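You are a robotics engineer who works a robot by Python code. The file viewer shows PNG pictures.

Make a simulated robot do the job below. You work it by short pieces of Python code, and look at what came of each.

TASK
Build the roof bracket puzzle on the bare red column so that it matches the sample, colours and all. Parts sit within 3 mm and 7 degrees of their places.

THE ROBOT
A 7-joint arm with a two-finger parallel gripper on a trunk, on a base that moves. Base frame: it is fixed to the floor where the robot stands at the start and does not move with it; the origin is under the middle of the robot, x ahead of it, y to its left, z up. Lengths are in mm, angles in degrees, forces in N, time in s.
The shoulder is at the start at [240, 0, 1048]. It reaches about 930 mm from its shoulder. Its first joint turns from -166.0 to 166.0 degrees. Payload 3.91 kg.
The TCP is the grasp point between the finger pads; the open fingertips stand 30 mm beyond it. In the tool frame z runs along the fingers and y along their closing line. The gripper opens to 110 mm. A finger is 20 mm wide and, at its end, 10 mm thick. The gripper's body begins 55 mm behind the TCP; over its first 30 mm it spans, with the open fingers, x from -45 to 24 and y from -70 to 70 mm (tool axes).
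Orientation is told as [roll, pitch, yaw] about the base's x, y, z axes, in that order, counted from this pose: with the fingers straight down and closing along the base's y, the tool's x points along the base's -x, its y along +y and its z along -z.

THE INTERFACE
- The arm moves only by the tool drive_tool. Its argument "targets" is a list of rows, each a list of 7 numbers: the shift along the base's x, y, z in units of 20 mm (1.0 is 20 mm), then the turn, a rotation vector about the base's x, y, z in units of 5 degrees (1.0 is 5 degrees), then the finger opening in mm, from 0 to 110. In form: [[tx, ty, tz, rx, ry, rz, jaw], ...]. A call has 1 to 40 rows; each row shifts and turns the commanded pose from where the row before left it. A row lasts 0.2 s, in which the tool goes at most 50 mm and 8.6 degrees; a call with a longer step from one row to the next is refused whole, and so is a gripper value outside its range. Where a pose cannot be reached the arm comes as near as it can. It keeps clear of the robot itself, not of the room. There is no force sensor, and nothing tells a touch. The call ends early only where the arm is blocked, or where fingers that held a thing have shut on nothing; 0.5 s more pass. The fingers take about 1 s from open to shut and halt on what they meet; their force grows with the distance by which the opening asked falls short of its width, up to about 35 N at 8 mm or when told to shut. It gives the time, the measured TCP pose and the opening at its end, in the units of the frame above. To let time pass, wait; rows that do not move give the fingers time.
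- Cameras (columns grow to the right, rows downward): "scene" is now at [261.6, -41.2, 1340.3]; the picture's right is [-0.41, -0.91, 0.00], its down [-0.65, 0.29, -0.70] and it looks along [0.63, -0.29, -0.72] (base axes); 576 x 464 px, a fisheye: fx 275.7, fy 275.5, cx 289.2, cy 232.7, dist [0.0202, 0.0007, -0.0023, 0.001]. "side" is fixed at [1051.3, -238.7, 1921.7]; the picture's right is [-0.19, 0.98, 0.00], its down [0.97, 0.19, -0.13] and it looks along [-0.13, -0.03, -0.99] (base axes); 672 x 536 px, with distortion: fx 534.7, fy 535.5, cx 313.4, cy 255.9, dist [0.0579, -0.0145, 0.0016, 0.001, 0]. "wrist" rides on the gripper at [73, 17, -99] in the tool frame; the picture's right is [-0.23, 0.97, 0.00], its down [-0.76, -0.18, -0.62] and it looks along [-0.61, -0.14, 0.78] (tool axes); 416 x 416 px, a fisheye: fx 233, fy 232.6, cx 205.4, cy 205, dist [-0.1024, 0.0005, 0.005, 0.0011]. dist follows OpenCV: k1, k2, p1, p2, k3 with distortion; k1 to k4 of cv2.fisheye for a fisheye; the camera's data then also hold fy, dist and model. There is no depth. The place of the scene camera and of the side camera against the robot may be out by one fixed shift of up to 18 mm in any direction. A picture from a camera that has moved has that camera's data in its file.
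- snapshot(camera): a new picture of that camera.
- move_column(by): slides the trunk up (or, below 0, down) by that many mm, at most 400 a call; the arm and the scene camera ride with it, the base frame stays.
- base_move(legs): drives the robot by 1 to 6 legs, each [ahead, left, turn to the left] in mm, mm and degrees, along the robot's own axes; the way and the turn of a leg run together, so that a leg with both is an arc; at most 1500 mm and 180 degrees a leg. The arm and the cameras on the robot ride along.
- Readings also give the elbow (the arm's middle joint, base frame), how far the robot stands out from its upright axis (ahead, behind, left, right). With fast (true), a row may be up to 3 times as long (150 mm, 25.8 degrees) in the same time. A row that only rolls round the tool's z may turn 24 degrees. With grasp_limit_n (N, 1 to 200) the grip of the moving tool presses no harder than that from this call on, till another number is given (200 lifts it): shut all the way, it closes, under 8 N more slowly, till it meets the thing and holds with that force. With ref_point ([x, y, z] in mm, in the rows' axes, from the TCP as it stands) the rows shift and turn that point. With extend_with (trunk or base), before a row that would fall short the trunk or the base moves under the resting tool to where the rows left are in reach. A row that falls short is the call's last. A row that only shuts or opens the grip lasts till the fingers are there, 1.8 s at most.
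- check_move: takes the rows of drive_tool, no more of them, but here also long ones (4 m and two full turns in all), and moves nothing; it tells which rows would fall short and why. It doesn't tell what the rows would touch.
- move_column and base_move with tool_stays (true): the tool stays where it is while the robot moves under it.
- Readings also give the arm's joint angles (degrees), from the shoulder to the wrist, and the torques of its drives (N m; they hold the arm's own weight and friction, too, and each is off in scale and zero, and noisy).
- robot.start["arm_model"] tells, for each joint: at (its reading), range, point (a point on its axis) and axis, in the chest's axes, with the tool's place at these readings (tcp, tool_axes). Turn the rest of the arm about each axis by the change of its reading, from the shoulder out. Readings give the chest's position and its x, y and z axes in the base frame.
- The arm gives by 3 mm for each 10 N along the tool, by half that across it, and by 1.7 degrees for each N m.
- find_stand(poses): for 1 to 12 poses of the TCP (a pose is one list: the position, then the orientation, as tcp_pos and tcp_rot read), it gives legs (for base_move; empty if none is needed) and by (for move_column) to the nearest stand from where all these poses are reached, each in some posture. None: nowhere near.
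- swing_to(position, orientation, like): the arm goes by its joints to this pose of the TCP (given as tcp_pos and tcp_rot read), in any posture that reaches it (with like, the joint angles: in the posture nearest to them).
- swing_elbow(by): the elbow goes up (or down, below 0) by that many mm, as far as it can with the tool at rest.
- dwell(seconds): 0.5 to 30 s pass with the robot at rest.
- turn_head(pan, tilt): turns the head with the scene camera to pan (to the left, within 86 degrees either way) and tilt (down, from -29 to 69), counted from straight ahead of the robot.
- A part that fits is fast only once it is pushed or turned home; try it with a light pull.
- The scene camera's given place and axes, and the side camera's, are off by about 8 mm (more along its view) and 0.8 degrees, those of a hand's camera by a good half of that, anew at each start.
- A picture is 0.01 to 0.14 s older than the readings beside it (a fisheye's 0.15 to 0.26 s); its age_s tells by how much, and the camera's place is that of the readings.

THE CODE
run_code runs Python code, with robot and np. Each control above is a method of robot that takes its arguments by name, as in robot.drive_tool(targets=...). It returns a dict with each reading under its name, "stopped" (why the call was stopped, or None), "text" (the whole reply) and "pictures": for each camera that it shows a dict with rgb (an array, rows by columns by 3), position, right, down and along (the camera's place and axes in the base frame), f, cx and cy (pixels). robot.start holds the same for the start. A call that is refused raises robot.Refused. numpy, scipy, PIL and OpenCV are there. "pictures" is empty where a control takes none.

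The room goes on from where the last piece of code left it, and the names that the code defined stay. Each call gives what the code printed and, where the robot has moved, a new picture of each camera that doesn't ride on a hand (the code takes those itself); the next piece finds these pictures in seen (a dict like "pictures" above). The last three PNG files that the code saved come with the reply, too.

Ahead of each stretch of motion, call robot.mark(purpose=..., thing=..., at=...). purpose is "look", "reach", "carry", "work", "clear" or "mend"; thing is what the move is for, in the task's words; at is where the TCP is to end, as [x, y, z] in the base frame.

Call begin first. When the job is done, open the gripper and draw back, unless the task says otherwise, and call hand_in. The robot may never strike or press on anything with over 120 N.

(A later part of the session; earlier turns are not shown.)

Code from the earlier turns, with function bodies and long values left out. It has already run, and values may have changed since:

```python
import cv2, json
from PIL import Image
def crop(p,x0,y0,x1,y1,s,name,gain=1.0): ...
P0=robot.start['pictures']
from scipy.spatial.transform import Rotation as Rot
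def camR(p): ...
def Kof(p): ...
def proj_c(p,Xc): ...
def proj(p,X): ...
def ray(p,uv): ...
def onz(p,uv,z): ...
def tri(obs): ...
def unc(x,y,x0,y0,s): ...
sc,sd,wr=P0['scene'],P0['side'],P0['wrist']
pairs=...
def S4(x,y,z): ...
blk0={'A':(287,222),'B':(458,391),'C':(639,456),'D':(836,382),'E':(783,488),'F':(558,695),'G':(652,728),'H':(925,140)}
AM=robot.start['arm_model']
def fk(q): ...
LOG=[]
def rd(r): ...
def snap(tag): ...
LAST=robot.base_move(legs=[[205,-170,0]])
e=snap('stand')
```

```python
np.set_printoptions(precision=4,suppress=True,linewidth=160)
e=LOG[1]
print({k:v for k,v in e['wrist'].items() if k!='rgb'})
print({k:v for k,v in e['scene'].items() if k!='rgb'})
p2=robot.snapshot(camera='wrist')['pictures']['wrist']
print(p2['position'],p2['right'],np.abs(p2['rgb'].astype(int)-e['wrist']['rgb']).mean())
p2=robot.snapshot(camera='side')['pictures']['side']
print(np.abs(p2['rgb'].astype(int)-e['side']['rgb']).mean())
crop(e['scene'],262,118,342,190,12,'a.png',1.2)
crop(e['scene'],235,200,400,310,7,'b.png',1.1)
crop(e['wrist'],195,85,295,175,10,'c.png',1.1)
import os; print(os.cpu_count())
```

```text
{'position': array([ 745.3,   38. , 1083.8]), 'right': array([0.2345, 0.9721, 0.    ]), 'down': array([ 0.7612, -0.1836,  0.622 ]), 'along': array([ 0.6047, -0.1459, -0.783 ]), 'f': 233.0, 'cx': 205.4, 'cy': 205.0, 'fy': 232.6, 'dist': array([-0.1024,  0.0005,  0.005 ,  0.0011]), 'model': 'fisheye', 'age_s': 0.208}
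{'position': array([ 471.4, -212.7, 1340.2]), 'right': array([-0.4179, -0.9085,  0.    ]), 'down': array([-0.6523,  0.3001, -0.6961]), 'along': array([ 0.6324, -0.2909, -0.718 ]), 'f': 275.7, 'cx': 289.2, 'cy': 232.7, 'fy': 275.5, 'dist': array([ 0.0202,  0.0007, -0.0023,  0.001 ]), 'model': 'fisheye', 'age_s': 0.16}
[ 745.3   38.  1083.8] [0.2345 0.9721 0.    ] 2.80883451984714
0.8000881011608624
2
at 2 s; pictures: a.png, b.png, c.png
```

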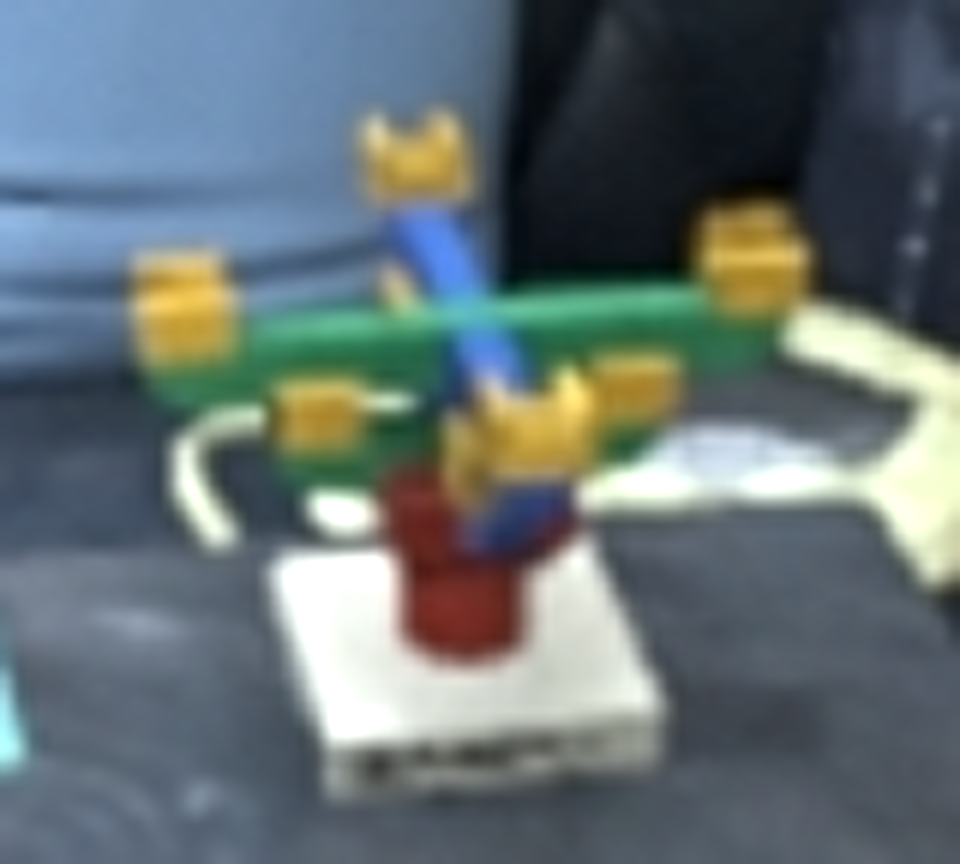

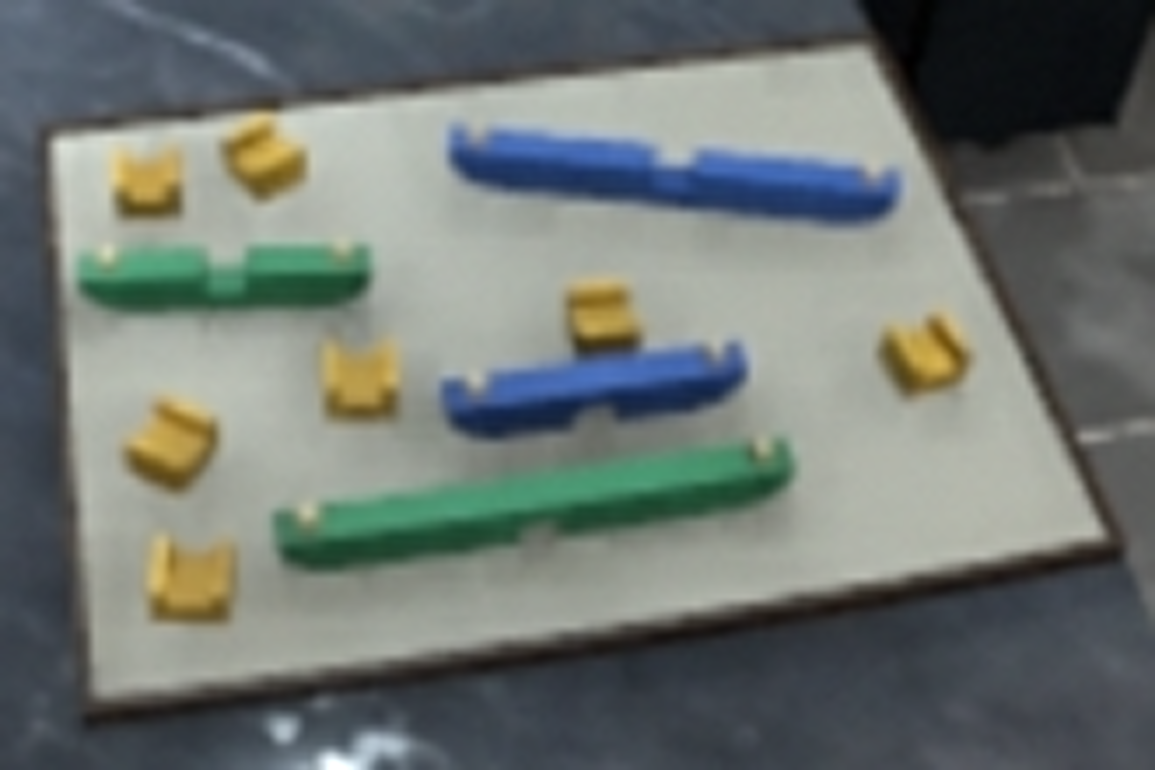

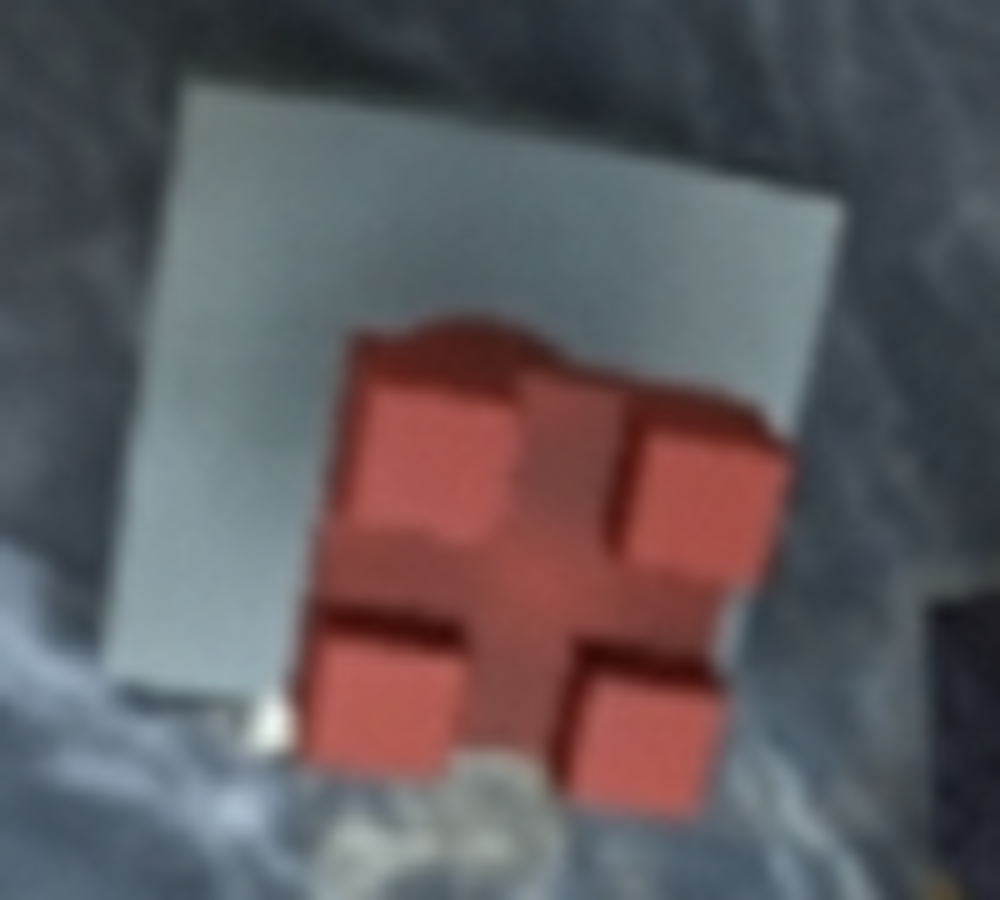

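```python
np.set_printoptions(precision=2,suppress=True,linewidth=170)
R_T0=np.diag([-1.,1,-1])
def Rtool(rpy): return Rot.from_euler('xyz',rpy,degrees=True).as_matrix()@R_T0
def Rz(a): return Rot.from_euler('z',a,degrees=True).as_matrix()
def uvec(a): return np.array([np.cos(np.radians(a)),np.sin(np.radians(a)),0])
CMD={'p':np.array([819.5,20.0,986.5]),'R':Rot.from_euler('xyz',[0,0,-0.44],degrees=True),'j':110.}
def avgshot(c,n):
    ps=[robot.snapshot(camera=c)['pictures'][c] for i in range(n)]
    p=dict(ps[-1]); p['rgb']=np.mean([q['rgb'].astype(np.float32) for q in ps],axis=0); return p
def snap(tag,n=4):
    e={'tag':tag}
    for c in ('side','scene','wrist'): e[c]=avgshot(c,n if c=='wrist' else 2)
    e['last']={k:v for k,v in LAST.items() if k!='pictures'}; e['cmd']=dict(CMD)
    LOG.append(e); 
    w=e['wrist']; Rc=CMD['R'].as_matrix()@R_T0
    print('snap',len(LOG)-1,tag,'cam in cmd tool',Rc.T@(w['position']-CMD['p']),'cam in read tool',Rtool(LAST['tcp_rot']).T@(w['position']-np.array(LAST['tcp_pos'])))
    return e
def plan(wps,rpy=None,jaw=None,vmax=42,acc=14,rmax=8,rad=40,turn=(0,1),jw=(0,1),vend=None):
    pts=[CMD['p']]+[np.array(w,float) for w in wps]
    path=[pts[0]]
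    for i in range(1,len(pts)-1):
        a,b,c=pts[i-1:i+2]; la,lc=np.linalg.norm(a-b),np.linalg.norm(c-b)
        ra=min(rad,la*.5); rc=min(rad,lc*.5)
        A=b+(a-b)/la*ra; C=b+(c-b)/lc*rc
        for t in np.linspace(0,1,15): path.append((1-t)**2*A+2*t*(1-t)*b+t*t*C)
    path.append(pts[-1]); path=np.array(path)
    s=np.r_[0,np.cumsum(np.linalg.norm(np.diff(path,axis=0),axis=1)+1e-9)]; L=s[-1]
    e0=CMD['R'].as_euler('xyz',degrees=True); e0[2]=CMD.get('yaw',e0[2])
    e1=e0.copy() if rpy is None else np.array(rpy,float)
    ang=np.linalg.norm(e1-e0)
    g=np.linspace(0,L,600); u=g/L
    def ramp(u,w):
        x=np.clip((u-w[0])/(w[1]-w[0]),0,1); return .6*x+.4*x*x*(3-2*x)
    da=np.gradient(ramp(u,turn)*ang,g)
    v=np.minimum(vmax,rmax/np.maximum(da,1e-9)); v[0]=v[-1]=0; ds=g[1]-g[0]
    for i in range(1,600): v[i]=min(v[i],np.sqrt(v[i-1]**2+2*acc*ds))
    for i in range(598,-1,-1): v[i]=min(v[i],np.sqrt(v[i+1]**2+2*acc*.6*ds))
    t=np.r_[0,np.cumsum(2*ds/(v[1:]+v[:-1]))]; n=max(1,int(np.ceil(t[-1])))
    sk=np.interp(np.linspace(0,t[-1],n+1),t,g)
    Pk=np.c_[[np.interp(sk,s,path[:,i]) for i in range(3)]].T
    Rk=Rot.from_euler('xyz',e0+ramp(sk/L,turn)[:,None]*(e1-e0),degrees=True)
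    j1=CMD['j'] if jaw is None else jaw
    Jk=CMD['j']+(j1-CMD['j'])*np.clip((sk/L-jw[0])/(jw[1]-jw[0]),0,1)
    last=CMD['j']
    for i in range(len(Jk)):
        if abs(Jk[i]-j1)<4 and abs(Jk[i]-CMD['j'])>1e-6: Jk[i]=j1
        elif abs(Jk[i]-last)<4: Jk[i]=last
        last=Jk[i]
    rows=[[*((Pk[i+1]-Pk[i])/20),*(np.degrees((Rk[i+1]*Rk[i].inv()).as_rotvec())/5),Jk[i+1]] for i in range(n)]
    return [[float(x) for x in r] for r in rows],{'p':pts[-1],'R':Rk[-1],'j':float(j1),'yaw':e1[2]}
def go(wps,rpy=None,jaw=None,check=False,hold=0,opts={},**k):
    global LAST
    rows,new=plan(wps,rpy,jaw,**k)
    rows+= [[0,0,0,0,0,0,new['j']]]*hold
    assert len(rows)<=40,len(rows)
    if check:
        print(len(rows),robot.check_move(targets=rows)['text']); return
    LAST=robot.drive_tool(targets=rows,**opts); CMD.update(new); rd(LAST)
    print('   rows',len(rows),'cmd',CMD['p'],CMD['R'].as_euler('xyz',degrees=True),'err',np.array(LAST['tcp_pos'])-CMD['p'])
    if LAST['stopped']: print(LAST['text']); raise RuntimeError('stopped')
LOG[1]=snap('stand'); LOG.pop()
g=np.array([992.8,-380.3,0])+22*uvec(67.3)
go([[g[0]-25,g[1]+60,965],[g[0],g[1],880]],[0,0,67.3],46,check=True)
```

```text
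snap 2 stand cam in cmd tool [ 74.34  17.43 -97.3 ] cam in read tool [ 73.76  17.73 -97.27]
15 every row is in reach
at 2 s; pictures: scene, side
```

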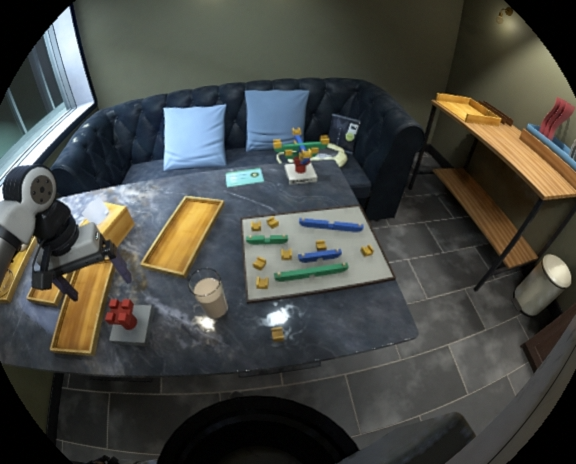

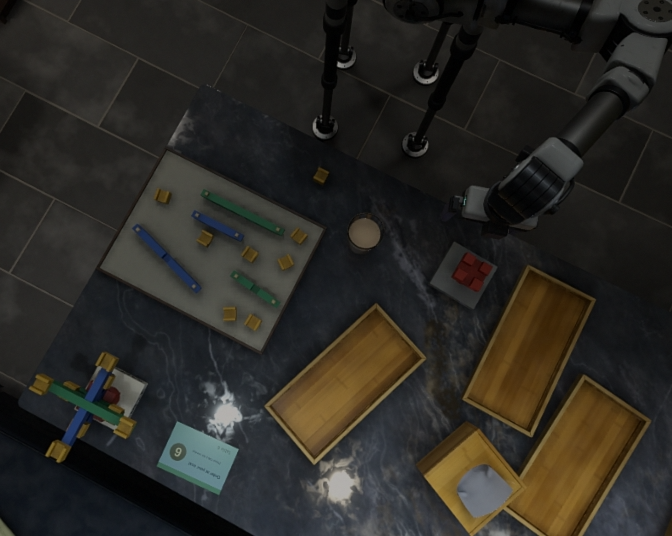

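```python
robot.mark(purpose='reach',thing='short green arm of the puzzle',at=[g[0],g[1],778])
go([[g[0]-25,g[1]+60,955],[g[0],g[1],855]],[0,0,67.3],46,rad=80)
e=snap('gs hover')
crop(e['wrist'],0,0,416,416,2.4,'a.png',1.0)
crop(e['wrist'],130,40,300,240,5,'b.png',1.0)
```

```text
None tcp [1002.5, -360.6, 854.8] [0.2, -0.1, 67.2] w 45.6 q [-22.6, 100.0, 99.4, 83.4, 78.8, 82.1, 53.1] elbow [792.1, -70.4, 1102.7] base [208.5, -171.4, -0.4] chest [350.6, -169.9, 1046.4] tau [0.16, 19.97, -9.38, -1.27, 0.08, -0.13, 0.05] t 5.7
   rows 16 cmd [1001.29 -360.    855.  ] [ 0.   0.  67.3] err [ 1.21 -0.6  -0.2 ]
snap 2 gs hover cam in cmd tool [ 73.82  17.13 -96.5 ] cam in read tool [ 73.6   18.68 -96.76]
at 6 s; pictures: scene, side, a.png, b.png
```

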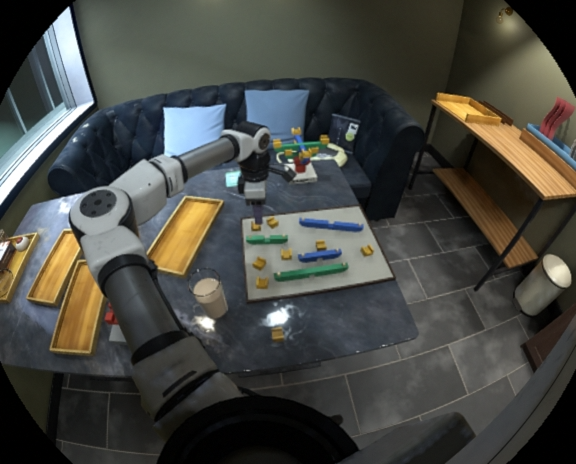

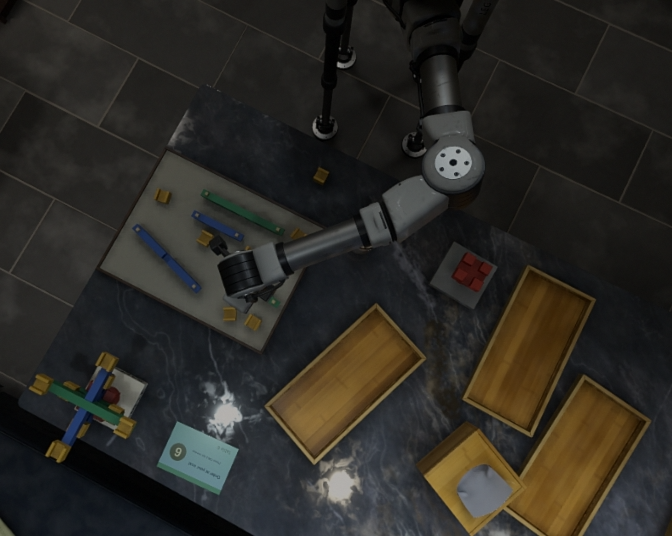

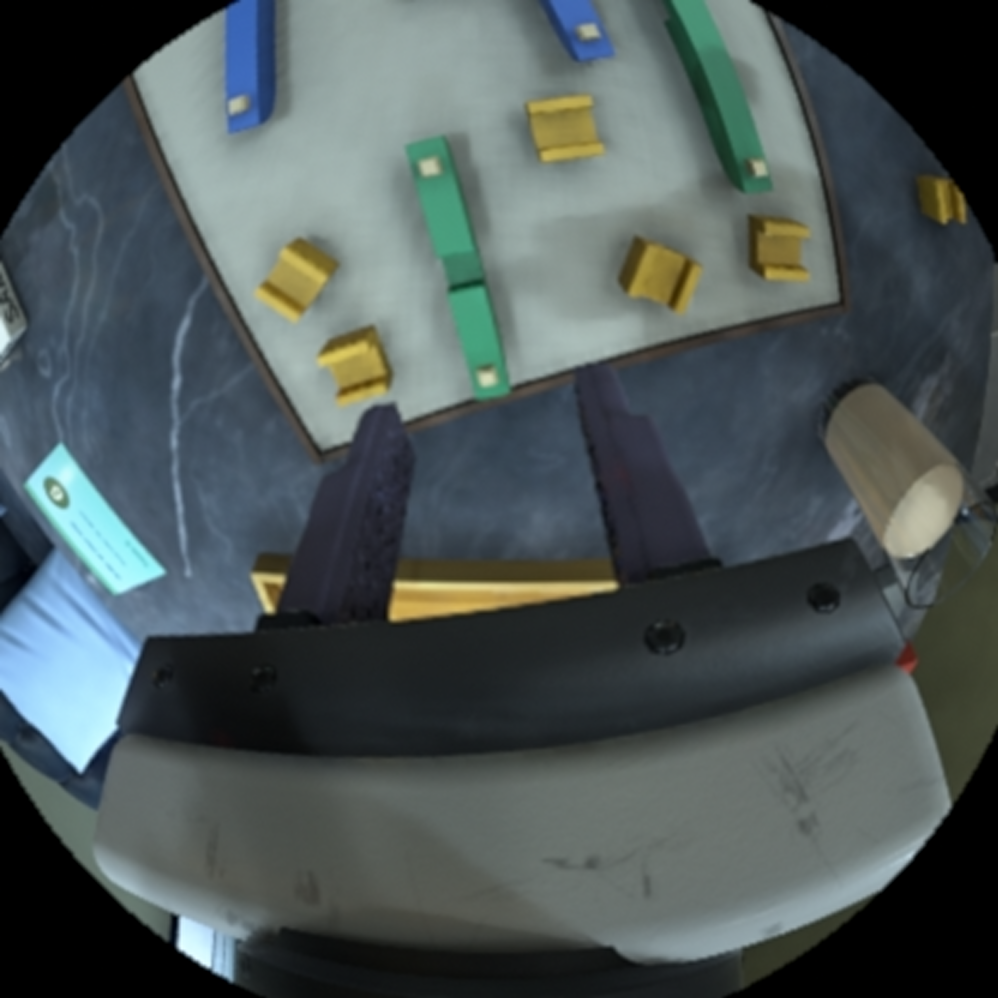

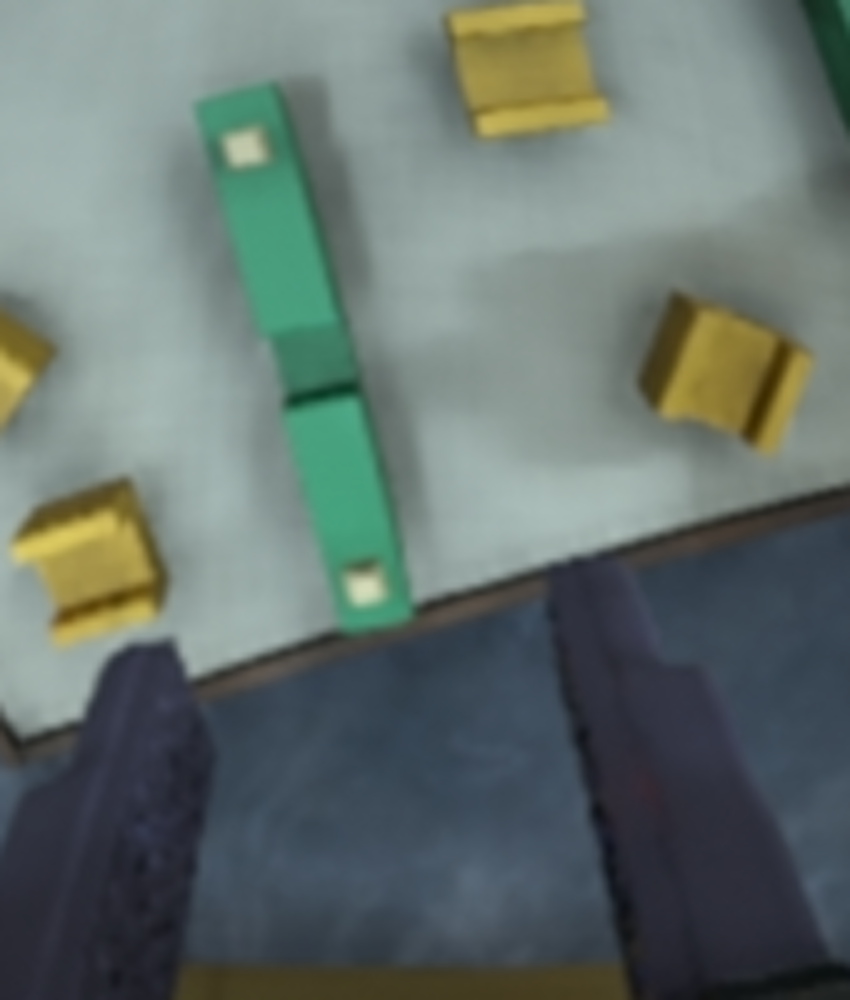

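```python
def mosaic(items,name,s=10,cols=3,gain=1.0):
    ims=[]
    for p,cx,cy,h in items:
        im=cv2.getRectSubPix(p['rgb'].astype(np.float32),(2*h+1,2*h+1),(float(round(cx)),float(round(cy))))
        ims.append(cv2.resize(im,(400,400),interpolation=cv2.INTER_CUBIC))
    while len(ims)%cols: ims.append(ims[0]*0)
    M=np.vstack([np.hstack(ims[i:i+cols]) for i in range(0,len(ims),cols)])
    Image.fromarray(np.clip(M*gain,0,255).astype(np.uint8)).save(name)
w=avgshot('wrist',10); LOG[2]['wrist']=w
mosaic([(w,x/2.4,y/2.4,22) for x,y in [(297,280),(355,365),(565,128),(660,274),(780,248),(942,200),(430,165),(487,372),(465,275)]],'a.png')
mosaic([(w,x/2.4,y/2.4,22) for x,y in [(245,95),(585,45),(750,160),(690,50),(320,445),(835,295)]],'b.png')
crop(w,100,135,320,275,5,'c.png',2.2)
import shutil; print(shutil.which('gcc'),shutil.which('cc'))
try:
    import numba; print('numba')
except Exception as ex: print(ex)
import time
```

```text
None None
No module named 'numba'
at 6 s; pictures: a.png, b.png, c.png
```

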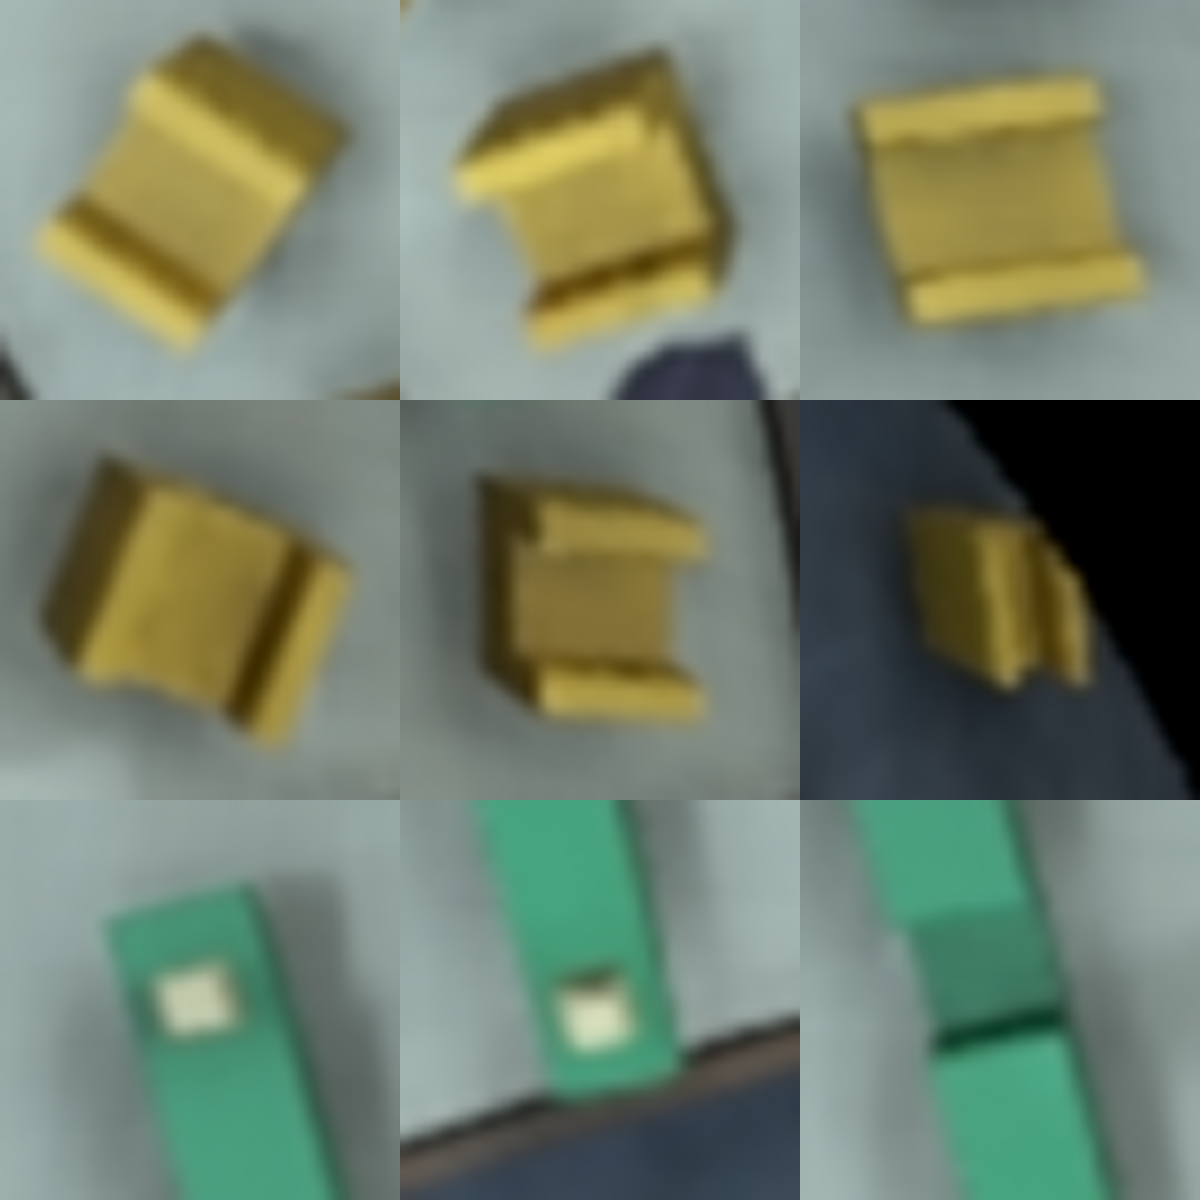

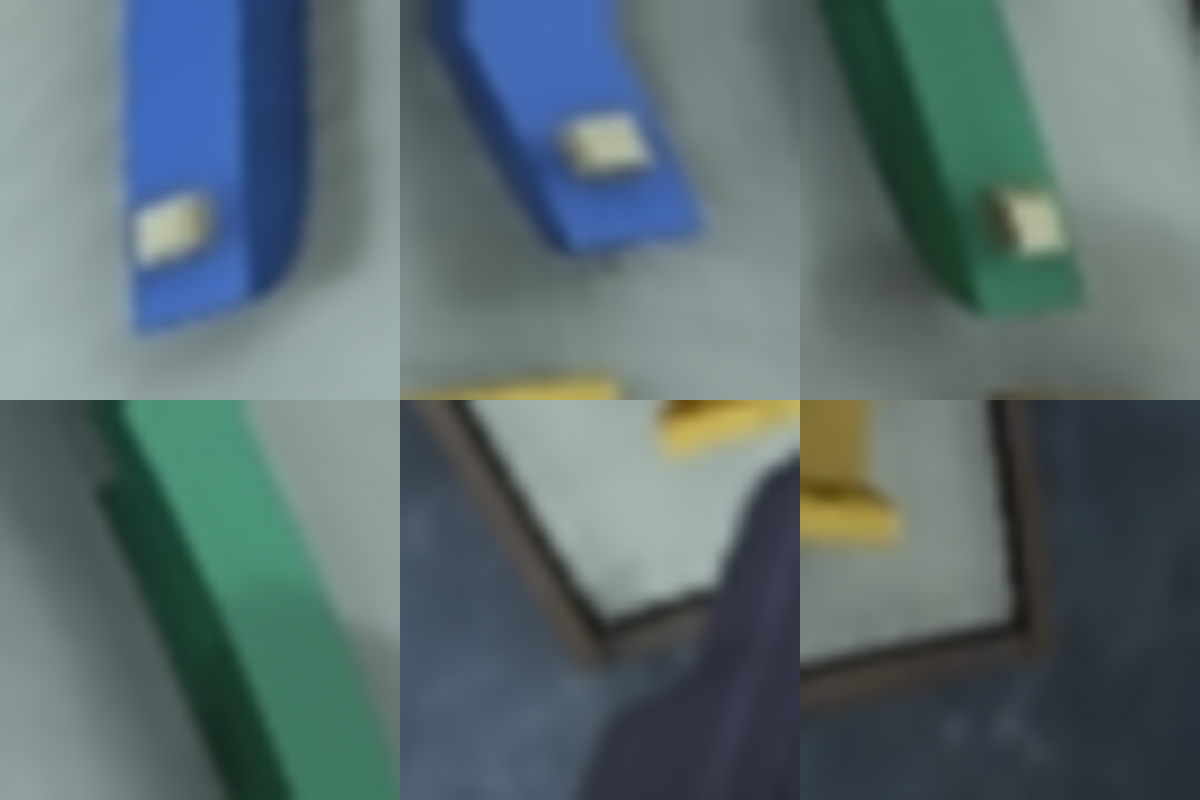

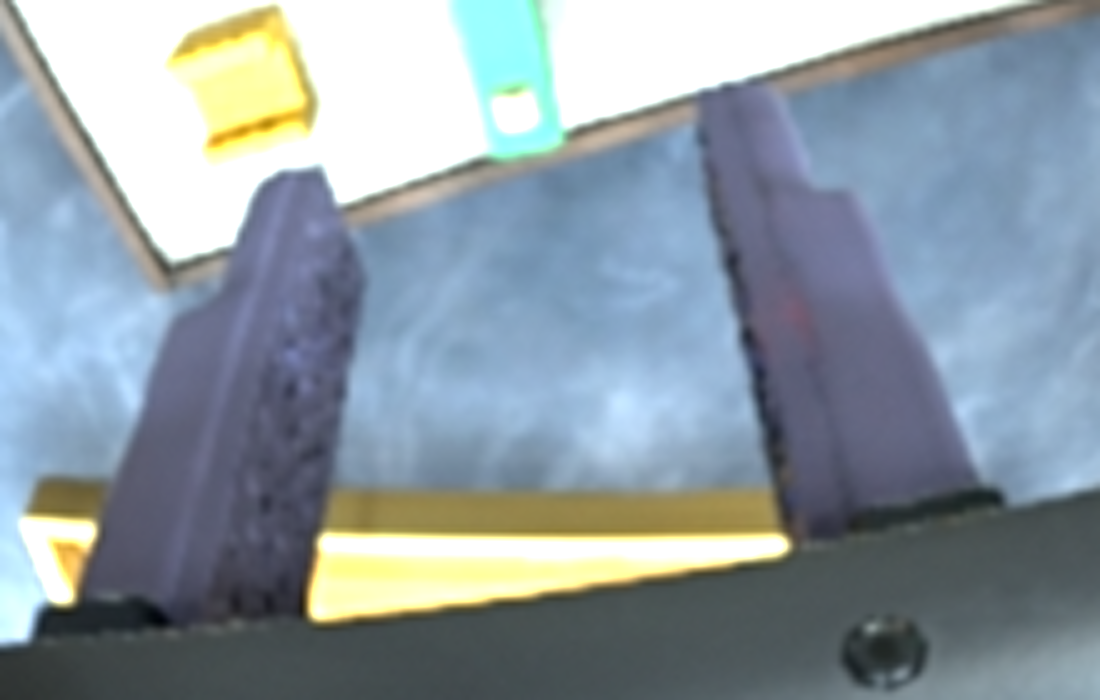

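```python
src=r'''
from scipy import ndimage as ndi
from scipy.spatial import ConvexHull
PV={}; PR={}
def par(n,v,s): PV[n]=float(v); PR[n]=(float(v),float(s))
class Rec(dict):
    def __init__(s,d): s.d=d; s.u=[]
    def __getitem__(s,k):
        if k not in s.u: s.u.append(k)
        return s.d[k]
def rv(a,b,c): return cv2.Rodrigues(np.radians([a,b,c]).astype(float))[0]
def rz(a):
    c,s=np.cos(np.radians(a)),np.sin(np.radians(a)); return np.array([[c,-s,0],[s,c,0],[0,0,1.]])
def box(x0,x1,y0,y1,z0,z1): return [(x,y,z) for x in (x0,x1) for y in (y0,y1) for z in (z0,z1)]
def loop(pts): return [(pts[i],pts[(i+1)%len(pts)]) for i in range(len(pts))]
def rect(x0,x1,y0,y1,z): return [(x0,y0,z),(x1,y0,z),(x1,y1,z),(x0,y1,z)]
def shape(kind,P,j=None):
    E=[];C=[]
    if kind in('gs','bs','gl','bl'):
        L=P['L'+kind[1]]/2; px=P['px'+kind[1]]; w=P['aw']/2; h=P['ah']; n=P['an']/2; pw=P['pw']/2; ph=P['ph']; up=kind in('gs','bl'); nd=P['nd']; c=22
        for s in(1,-1):
            for t in(1,-1):
                E+=[((s*(n if up else 0),t*w,0),(s*L,t*w,0)),((s*(0 if up else n),t*w,-h),(s*(L-c),t*w,-h))]
                zz=(0,-nd) if up else (-h,-h+nd)
                E+=[((s*n,t*w,zz[0]),(s*n,t*w,zz[1])),((0,t*w,zz[1]),(s*n,t*w,zz[1]))]
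            E+=[((s*L,-w,0),(s*L,w,0)),((s*n,-w,zz[0]),(s*n,w,zz[0])),((s*n,-w,zz[1]),(s*n,w,zz[1]))]
            E+=loop(rect(s*px-pw,s*px+pw,-pw,pw,ph))
            C+=[[(s*x,t*w,z) for t in(1,-1) for x,z in[(n,0),(L,0),(L,-h*.4),(L-6,-h*.8),(L-c+4,-h),(n,-h)]],box(s*px-pw,s*px+pw,-pw,pw,0,ph)]
        C+=[box(-n-1,n+1,-w,w,-h,-nd) if up else box(-n-1,n+1,-w,w,-h+nd,0)]
    elif kind=='blk':
        a=P['bx']/2;b=P['by']/2;g=P['bg']/2;h=P['bh'];f=P['bf']
        pr=[(-b,0),(b,0),(b,h),(g,h),(g,f),(-g,f),(-g,h),(-b,h)]
        for s in(1,-1): E+=loop([(s*a,y,z) for y,z in pr])
        E+=[((-a,y,z),(a,y,z)) for y,z in pr]
        C+=[box(-a,a,-b,b,0,f),box(-a,a,g,b,0,h),box(-a,a,-b,-g,0,h)]
    elif kind=='cap':
        a=P['cw']/2;g=P['cg']/2;h=P['ce'];p=P['plw']/2;pz=-P['plz']
        for s in(1,-1):
            for t in(1,-1):
                r=rect(s*g,s*a,t*g,t*a,h); E+=loop(r)
                E+=[((x,y,0),(x,y,h)) for x,y,z in r]
                E+=[((s*g,t*g,0),(s*a,t*g,0)),((s*g,t*g,0),(s*g,t*a,0))]
                C+=[box(s*g,s*a,t*g,t*a,-1,h)]
            E+=[((s*a,-g,0),(s*a,g,0)),((-g,s*a,0),(g,s*a,0))]
        E+=loop(rect(-p,p,-p,p,pz))
        C+=[box(-a,a,-a,a,-14,0),[(21*np.cos(t),21*np.sin(t),z) for t in np.arange(8)*np.pi/4 for z in(pz,-5)]]
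    elif kind=='mat':
        E+=loop(rect(-P['mx']/2,P['mx']/2,-P['my']/2,P['my']/2,0))
    elif kind=='fin':
        y=j/2+P['fy']; x=P['fx']; z=P['fz']
        for s in(1,-1):
            E+=[((-x,s*y,-15),(-x,s*y,z-3)),((-x+2,s*y,z),(x-2,s*y,z)),((x,s*(y+1.5),z),(x,s*(y+8),z)),((x,s*(y+P['ft']),z-2),(x,s*(y+P['ft2']),z-20))]
            C+=[box(-x,x,s*y,s*(y+9),-55,z)]
    return np.array(E,float),C
def hull(V):
    eq=ConvexHull(V).equations; return np.unique(np.round(eq,6),axis=0)
def blocked(X,o,H,eps=0.12):
    out=np.zeros(len(X),bool); D=o-X
    for eq in H:
        num=-(X@eq[:,:3].T+eq[:,3]+eps); den=D@eq[:,:3].T
        den=np.where(np.abs(den)<1e-9,1e-9,den); t=num/den
        t0=np.where(den<0,t,0).max(1); t1=np.where(den>0,t,1).min(1)
        out|=np.maximum(t0,0)<t1
    return out
# nominal wrist camera in the tool frame
WT=np.array([74.2,17.3,-97.0]); WR=(rz(-0.44)@R_T0).T@camR(LOG[1]['wrist'])
def g6(P,n): return rv(P[n+'a'],P[n+'b'],P[n+'c']),np.array([P[n+'x'],P[n+'y'],P[n+'z']])
def p6(n,st,sr):
    for k in 'xyz': par(n+k,0,st)
    for k in 'abc': par(n+k,0,sr)
def toolpose(P,v):
    dR,dt=g6(P,v['id']+'.'); return dR@v['Rt'],v['pt']+dt
def campose(P,v):
    dR,dt=g6(P,v['cam']+'.')
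    if v['cam']=='wrist':
        R,t=toolpose(P,v); return R@dR@WR,t+R@(WT+dt)
    R,t=v['R0'],v['p']['position']
    if v['cam']=='side': return dR@R,t+dt
    d2,t2=g6(P,v['id']+'.'); return d2@dR@R,t+dt+t2
OBJ={}; VIEWS={}
def objpose(P,name,v):
    if name=='fin': return toolpose(P,v)
    return OBJ[name][1](P,v)
def flat(name,kind,x,y,yaw,zf,s=6):
    par(name+'.x',x,s);par(name+'.y',y,s);par(name+'.c',yaw,s)
    OBJ[name]=(kind,lambda P,v:(rz(P[name+'.c']),np.array([P[name+'.x'],P[name+'.y'],zf(P)])))
OBJ['fin']=('fin',None)
def addview(i,cam,objs,occ=[]):
    e=LOG[i]; p=e[cam]; v={'id':cam+str(i),'cam':cam,'p':p,'objs':list(objs),'occ':list(occ),'R0':camR(p),'i':i,'M':{},'j':e['last']['grip_width']}
    v['spl']=[ndi.spline_filter(ndi.gaussian_filter(p['rgb'][...,c].astype(float),0.4),3) for c in range(3)]
    m=np.ones(p['rgb'].shape[:2],np.uint8)
    if cam=='wrist':
        Rt=v['R0']@WR.T; pt=p['position']-Rt@WT; v['Rt']=Rt; v['pt']=pt
        m[:]=0; cv2.circle(m,(205,205),224,1,-1)
        cv2.fillPoly(m,[np.array([(0,300),(56,260),(140,256),(260,238),(358,216),(416,230),(416,416),(0,416)])],0)
        p6(v['id']+'.',0.5,0.12)
    elif cam=='scene': p6(v['id']+'.',0.7,0.12)
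    m[:4]=0;m[-4:]=0;m[:,:4]=0;m[:,-4:]=0; v['mask']=m
    VIEWS[v['id']]=v; return v
def vproj(P,v,X):
    R,t=campose(P,v); return proj_c(v['p'],(X-t)@R)
def vcam(v):
    R,t=campose(PV,v); p=dict(v['p']); p.update(position=t,right=R[:,0],down=R[:,1],along=R[:,2]); return p
def samples(v,step=2.0):
    Rc,o=campose(PV,v); H=[];Hf=[]; G={}
    for n in v['objs']+v['occ']:
        E,C=shape(OBJ[n][0],PV,v['j']); R,t=objpose(PV,n,v); G[n]=E@R.T+t
        H+=[hull(np.array(c)@R.T+t) for c in C]
    if v['cam']=='wrist':
        R,t=toolpose(PV,v); y=v['j']/2
        for s in(1,-1):
            Hf+=[hull(np.array(b)@R.T+t) for b in(box(-12,12,s*(y-1),s*(y+13),-55,32),box(-12,12,s*(y-1),s*(y+21),-55,4))]
    out={}
    for n,E in G.items():
        a=vproj(PV,v,E[:,0]);b=vproj(PV,v,E[:,1]); ln=np.linalg.norm(a-b,axis=1); ei=[];tt=[]
        for k,l in enumerate(ln):
            if l<3.5: continue
            m=int(min(40,max(1,(l-3)//step+1))); ei+=[k]*m; tt+=list((1.5+(np.arange(m)+.5)/m*(l-3))/l)
        if not ei: continue
        ei=np.array(ei);tt=np.array(tt); d=E[ei,1]-E[ei,0]; X=E[ei,0]+tt[:,None]*d
        uv=vproj(PV,v,X); tg=vproj(PV,v,X+d*1e-3)-uv; tg/=np.linalg.norm(tg,axis=1)[:,None]
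        h,w=v['mask'].shape; ok=(uv[:,0]>0)&(uv[:,0]<w-1)&(uv[:,1]>0)&(uv[:,1]<h-1)&(((X-o)@Rc)[:,2]>0.2*np.linalg.norm(X-o,axis=1))
        ok[ok]&=v['mask'][uv[ok,1].round().astype(int),uv[ok,0].round().astype(int)]>0
        if ok.any(): ok[ok]&=~blocked(X[ok],o,H+(Hf if n!='fin' else []))
        if ok.any(): out[n]=dict(ei=ei[ok],tt=tt[ok],uv=uv[ok],tg=tg[ok])
    return out
def measure(v,R=2.5,gmin=7,sep=2.2):
    S=samples(v); v['M']={}
    if not S: return
    AU=np.vstack([s['uv'] for s in S.values()]); AT=np.vstack([s['tg'] for s in S.values()])
    for n,s in S.items():
        if n not in v['objs']: continue
        uv,tg=s['uv'],s['tg']; nr=np.c_[-tg[:,1],tg[:,0]]
        D=AU[None]-uv[:,None]; dn=(D*nr[:,None]).sum(2); dt=(D*tg[:,None]).sum(2)
        nb=(np.abs(dt)<2.2)&(np.abs(tg@AT.T)>.8)&(np.abs(dn)>.35)
        hi=np.where(nb&(dn>0),dn,99).min(1); lo=np.where(nb&(dn<0),-dn,99).min(1)
        o=np.arange(-R-.5,R+.51,.25)
        pts=uv[:,None,None]+o[None,:,None,None]*nr[:,None,None]+np.array([-.8,0,.8])[None,None,:,None]*tg[:,None,None]
        pr=np.stack([ndi.map_coordinates(c,[pts[...,1],pts[...,0]],order=3,prefilter=False,mode='mirror').mean(2) for c in v['spl']],-1)
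        g=np.linalg.norm(pr[:,2:]-pr[:,:-2],axis=2)/.5; og=o[1:-1]
        pk=np.zeros_like(g,bool); pk[:,1:-1]=(g[:,1:-1]>=g[:,2:])&(g[:,1:-1]>g[:,:-2])
        pk&=(og[None]<hi[:,None]*.55)&(og[None]>-lo[:,None]*.55)
        scr=np.where(pk,g*np.exp(-.5*(og/(R*.8))**2),0); k=np.clip(scr.argmax(1),1,len(og)-2); i=np.arange(len(k))
        a,b,c=g[i,k-1],g[i,k],g[i,k+1]; off=og[k]+.25*.5*(a-c)/np.minimum(a-2*b+c,-1e-9)
        near=np.minimum(hi,lo)
        ok=(scr[i,k]>0)&(b>gmin)
        wt=np.clip(b/25,.3,1)*np.where(near<sep,.25,np.where(near<sep*1.5,.7,1))
        if ok.sum()>=3: v['M'][n]=dict(ei=s['ei'][ok],tt=s['tt'][ok],nr=nr[ok],q=(uv+off[:,None]*nr)[ok],w=wt[ok]/np.sqrt(np.maximum(1,np.bincount(s['ei'][ok])[s['ei'][ok]]/6)))
def resid(P,v,n):
    m=v['M'][n]; E,_=shape(OBJ[n][0],P,v['j']); R,t=objpose(P,n,v)
    X=(E[m['ei'],0]*(1-m['tt'][:,None])+E[m['ei'],1]*m['tt'][:,None])@R.T+t
    return ((vproj(P,v,X)-m['q'])*m['nr']).sum(1)
EXTRA=[]
def solve(views,free=None,it=3,sig=.3,rob=.5,extra=True,verbose=False):
    global COV
    blocks=[((lambda P,v=v,n=n:resid(P,v,n)),v['M'][n]['w']/sig,rob,(v['id'],n)) for v in views for n in v['M']]
    if extra: blocks+=EXTRA
    deps=[]
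    for f,_,_,_ in blocks:
        r=Rec(PV); f(r); deps.append([k for k in r.u if (free is None or free(k)) and PR[k][1]>0])
    names=sorted({k for d in deps for k in d}); ix={k:i for i,k in enumerate(names)}
    for _ in range(it):
        A=np.diag([1/PR[k][1]**2 for k in names]); b=np.array([(PR[k][0]-PV[k])/PR[k][1]**2 for k in names])
        for (f,w,c,_),d in zip(blocks,deps):
            if not d: continue
            r=f(PV); J=np.zeros((len(r),len(d)))
            for i,k in enumerate(d):
                x=PV[k]; PV[k]=x+1e-3; J[:,i]=(f(PV)-r)/1e-3; PV[k]=x
            W=w**2/(1+(r/c)**2); ii=[ix[k] for k in d]
            A[np.ix_(ii,ii)]+=J.T@(J*W[:,None]); b[ii]-=J.T@(W*r)
        dx=np.linalg.solve(A,b)
        for k,x in zip(names,dx): PV[k]+=x
    COV=dict(zip(names,np.sqrt(np.diag(np.linalg.inv(A)))))
    if verbose: print(' '.join('%s/%s:%d,%.2f'%(*t,len(f(PV)),np.median(np.abs(f(PV)))) for f,_,_,t in blocks))
def show(*pre):
    for p in pre: print('  '.join('%s=%.2f(%.2f)'%(k,PV[k],COV.get(k,0)) for k in PV if (k.startswith(p) if p else '.' not in k)))
def overlay(v,roi,s,name,gain=1.,meas=True):
    x0,y0,x1,y1=[int(a) for a in roi]; x0=max(x0,0);y0=max(y0,0)
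    im=np.clip(cv2.resize(v['p']['rgb'][y0:y1,x0:x1].astype(np.float32),None,fx=s,fy=s,interpolation=cv2.INTER_CUBIC)*gain,0,255).astype(np.uint8).copy()
    T=lambda u:tuple(int(a) for a in np.round(((u-[x0,y0]+.5)*s-.5)*16))
    for n,m in samples(v).items():
        for u,t in zip(m['uv'],m['tg']): cv2.line(im,T(u-t*.6),T(u+t*.6),(255,0,255),1,cv2.LINE_AA,4)
    if meas:
        for n,m in v['M'].items():
            for u in m['q']: cv2.circle(im,T(u),16,(255,255,255),-1,cv2.LINE_AA,4)
    Image.fromarray(im).save(name)
'''
open('fit.py','w').write(src); exec(src)
for k,v,s in [('Ls',120,4),('Ll',198,4),('pxs',49.5,2),('pxl',89,2),('aw',16,1),('ah',22,3),('an',18,1.5),('nd',11,2),('pw',7,1),('ph',5,2),('bx',24,3),('by',28,3),('bg',18,2),('bh',20,3),('bf',12,3),('cw',58,3),('cg',18,2),('ce',11,3),('plw',108,4),('plz',59,5),('mx',302,8),('my',396,8),('fx',10,.2),('fy',0,.5),('fz',30,.2),('ft',10,1),('ft2',10.5,1),('zt',737,8),('zH',731,8),('zc',807,8),('zm',738,8)]: par(k,v,s)
p6('wrist.',4,.6); p6('scene.',12,.8); p6('side.',12,.8)
for k,(x,y,a) in {'gs':(992.8,-380.3,67.3),'bs':(871.4,-490.9,74.7),'bl':(963.4,-584.2,56.3),'gl':(830.8,-443,74.4)}.items(): flat(k,k,x,y,a,lambda P:P['zt']+P['ah'],15)
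byaw={}
for k,(a,b) in {'A':((275,197),(260,237)),'B':((455,362),(492,384)),'C':((636,427),(609,460)),'D':((832,354),(806,386)),'E':((792,459),(812,495)),'F':((535,672),(583,670)),'G':((644,697),(622,733)),'H':((918,113),(955,132))}.items():
    d=S4(*b,757)-S4(*a,757); byaw[k]=np.degrees(np.arctan2(d[1],d[0])); c=S4(*blk0[k],752)
    flat(k,'blk',c[0],c[1],byaw[k],(lambda P:P['zH']) if k=='H' else (lambda P:P['zt']),15)
print(byaw)
flat('cap','cap',873,59,-19.7,lambda P:P['zc'],15); flat('mat','mat',922,-491,-15.6,lambda P:P['zm'],15)
ALL=['gs','bs','gl','bl']+list('ABCDEFGH')+['cap']
addview(1,'side',ALL); addview(0,'scene',ALL); addview(1,'scene',ALL); addview(0,'wrist',['cap','fin']); addview(1,'wrist',['cap','fin','H','gl','bs','bl','gs','C']); addview(2,'wrist',['fin','gs','bs','gl','bl']+list('CDEFGH'))
def pt(vid,n,loc,uv):
    def f(P):
        R,t=objpose(P,n,VIEWS[vid]); return vproj(P,VIEWS[vid],R@np.array(loc(P))+t)[0]-uv
    EXTRA.append((f,np.ones(2)/.4,1.5,(vid,n)))
peg=lambda n,s:(lambda P:(s*P['px'+n[1]],0,P['ph']))
ear=lambda s,t:(lambda P:(s*(P['cw']+P['cg'])/4,t*(P['cw']+P['cg'])/4,P['ce']))
plc=lambda s,t:(lambda P:(s*P['plw']/2,t*P['plw']/2,-P['plz']))
for n,(a,b) in {'gs':((584,544),(735,646)),'bs':((428,300),(588,379)),'bl':((191,357),(416,585)),'gl':((466,214),(752,356))}.items():
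    pt('side1',n,peg(n,-1),unc(*a,90,140,4)); pt('side1',n,peg(n,1),unc(*b,90,140,4))
for n,(a,b) in {'gs':((343,248),(106,254)),'bs':((714,351),(477,378)),'bl':((872,169),(477,132)),'gl':((762,446),(307,514))}.items():
    pt('scene1',n,peg(n,-1),unc(*a,235,200,7)); pt('scene1',n,peg(n,1),unc(*b,235,200,7))
pt('wrist2','gs',peg('gs',-1),unc(244,147,130,40,5)); pt('wrist2','gs',peg('gs',1),unc(365,587,130,40,5))
for n,a in {'bl':(238,105),'bs':(588,31),'gl':(758,167)}.items(): pt('wrist2',n,peg(n,1),unc(*a,0,0,2.4))
for k,st in {'nl':(-1,1),'nr':(-1,-1),'fl':(1,1),'fr':(1,-1)}.items():
    for nm,fn in(('ear_',ear),('pl_',plc)):
        if nm+k in pairs: pt('scene0','cap',fn(*st),pairs[nm+k][0]); pt('side1','cap',fn(*st),pairs[nm+k][1])
for k,n,s in[('pegGl','gl',1),('pegGr','gl',-1),('pegBl','bl',1),('pegBr','bl',-1)]: pt('scene0',n,peg(n,s),pairs[k][0])
for st,a in{(-1,-1):(433,460),(-1,1):(708,508),(1,-1):(386,705),(1,1):(645,745)}.items(): pt('wrist1','cap',ear(*st),unc(*a,195,85,10))
for st,a in{(-1,-1):(183,80),(-1,1):(847,200),(1,-1):(104,675)}.items(): pt('wrist1','cap',plc(*st),unc(*a,195,85,10))
for st,a in{(-1,-1):(367,510),(-1,1):(490,521)}.items(): pt('wrist0','cap',plc(*st),unc(*a,0,0,2.4))
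for st,a in{(-1,-1):(290,685),(-1,1):(219,681),(1,-1):(302,610)}.items(): pt('scene1','cap',plc(*st),unc(*a,0,0,2))
for loc,a in[((10,-22.9,30),(321,167)),((10,22.9,30),(700,92)),((-10,-22.9,30),(368,265))]: pt('wrist2','fin',lambda P,loc=loc:loc,unc(*a,100,135,5))
for loc,a in[((10,-55,30),(293,428)),((10,55,30),(691,349)),((-10,-55,30),(316,476)),((-10,55,30),(692,412))]: pt('wrist1','fin',lambda P,loc=loc:loc,unc(*a,0,0,2.4))
solve([],it=8,verbose=True); show('','wrist.','scene.','side.','cap','gs')
overlay(VIEWS['wrist2'],(60,0,416,260),3.5,'a.png'); overlay(VIEWS['wrist1'],(0,60,360,270),3.5,'b.png'); overlay(VIEWS['side1'],(90,140,340,360),4,'c.png',1.8)
```

```text
{'A': np.float64(-7.032300461686336), 'B': np.float64(70.31697986033987), 'C': np.float64(-27.3341076975373), 'D': np.float64(-27.475908539625507), 'E': np.float64(40.22586542195367), 'F': np.float64(103.33696122124131), 'G': np.float64(-19.86023067656484), 'H': np.float64(73.19959291454887)}
side1/gs:2,0.13 side1/gs:2,0.15 side1/bs:2,0.16 side1/bs:2,0.27 side1/bl:2,0.04 side1/bl:2,0.28 side1/gl:2,0.08 side1/gl:2,0.30 scene1/gs:2,0.17 scene1/gs:2,0.32 scene1/bs:2,0.29 scene1/bs:2,0.34 scene1/bl:2,0.06 scene1/bl:2,0.16 scene1/gl:2,0.09 scene1/gl:2,0.18 wrist2/gs:2,0.06 wrist2/gs:2,0.04 wrist2/bl:2,0.23 wrist2/bs:2,0.05 wrist2/gl:2,0.20 scene0/cap:2,0.04 side1/cap:2,0.22 scene0/cap:2,0.32 side1/cap:2,0.27 scene0/cap:2,0.09 side1/cap:2,0.29 scene0/cap:2,0.03 side1/cap:2,0.04 scene0/cap:2,0.12 side1/cap:2,0.05 scene0/cap:2,0.21 side1/cap:2,0.08 scene0/cap:2,0.34 side1/cap:2,0.13 scene0/gl:2,0.22 scene0/gl:2,0.09 scene0/bl:2,0.29 scene0/bl:2,0.23 wrist1/cap:2,0.07 wrist1/cap:2,0.33 wrist1/cap:2,0.21 wrist1/cap:2,0.07 wrist1/cap:2,0.22 wrist1/cap:2,0.19 wrist1/cap:2,0.18 wrist0/cap:2,0.17 wrist0/cap:2,0.18 scene1/cap:2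,0.27 scene1/cap:2,0.14 scene1/cap:2,0.33 wrist2/fin:2,0.86 wrist2/fin:2,1.52 wrist2/fin:2,2.50 wrist1/fin:2,0.55 wrist1/fin:2,0.36 wrist1/fin:2,1.50 wrist1/fin:2,0.43
Ls=120.00(0.00)  Ll=198.00(0.00)  pxs=49.93(0.28)  pxl=89.88(0.43)  aw=16.00(0.00)  ah=18.15(2.82)  an=18.00(0.00)  nd=11.00(0.00)  pw=7.00(0.00)  ph=3.29(1.95)  bx=24.00(0.00)  by=28.00(0.00)  bg=18.00(0.00)  bh=20.00(0.00)  bf=12.00(0.00)  cw=58.18(1.73)  cg=18.08(1.68)  ce=9.45(2.46)  plw=108.33(0.49)  plz=63.00(2.55)  mx=302.00(0.00)  my=396.00(0.00)  fx=10.00(0.00)  fy=0.00(0.00)  fz=30.00(0.00)  ft=10.00(0.00)  ft2=10.50(0.00)  zt=709.64(3.42)  zH=731.00(0.00)  zc=785.71(2.81)  zm=738.00(0.00)
wrist.x=-0.78(0.64)  wrist.y=0.99(0.61)  wrist.z=1.25(0.52)  wrist.a=0.34(0.21)  wrist.b=-0.39(0.28)  wrist.c=-0.37(0.13)
scene.x=3.17(3.93)  scene.y=9.19(3.47)  scene.z=-8.87(3.16)  scene.a=0.46(0.22)  scene.b=0.53(0.32)  scene.c=-0.50(0.20)
side.x=11.21(6.87)  side.y=4.30(6.33)  side.z=-20.75(2.99)  side.a=0.07(0.29)  side.b=-0.06(0.34)  side.c=0.47(0.15)
cap.x=882.58(1.20)  cap.y=66.58(0.94)  cap.c=-19.85(0.22)
gs.x=1005.64(0.73)  gs.y=-376.64(0.76)  gs.c=67.31(0.32)
at 6 s; pictures: a.png, b.png, c.png
```

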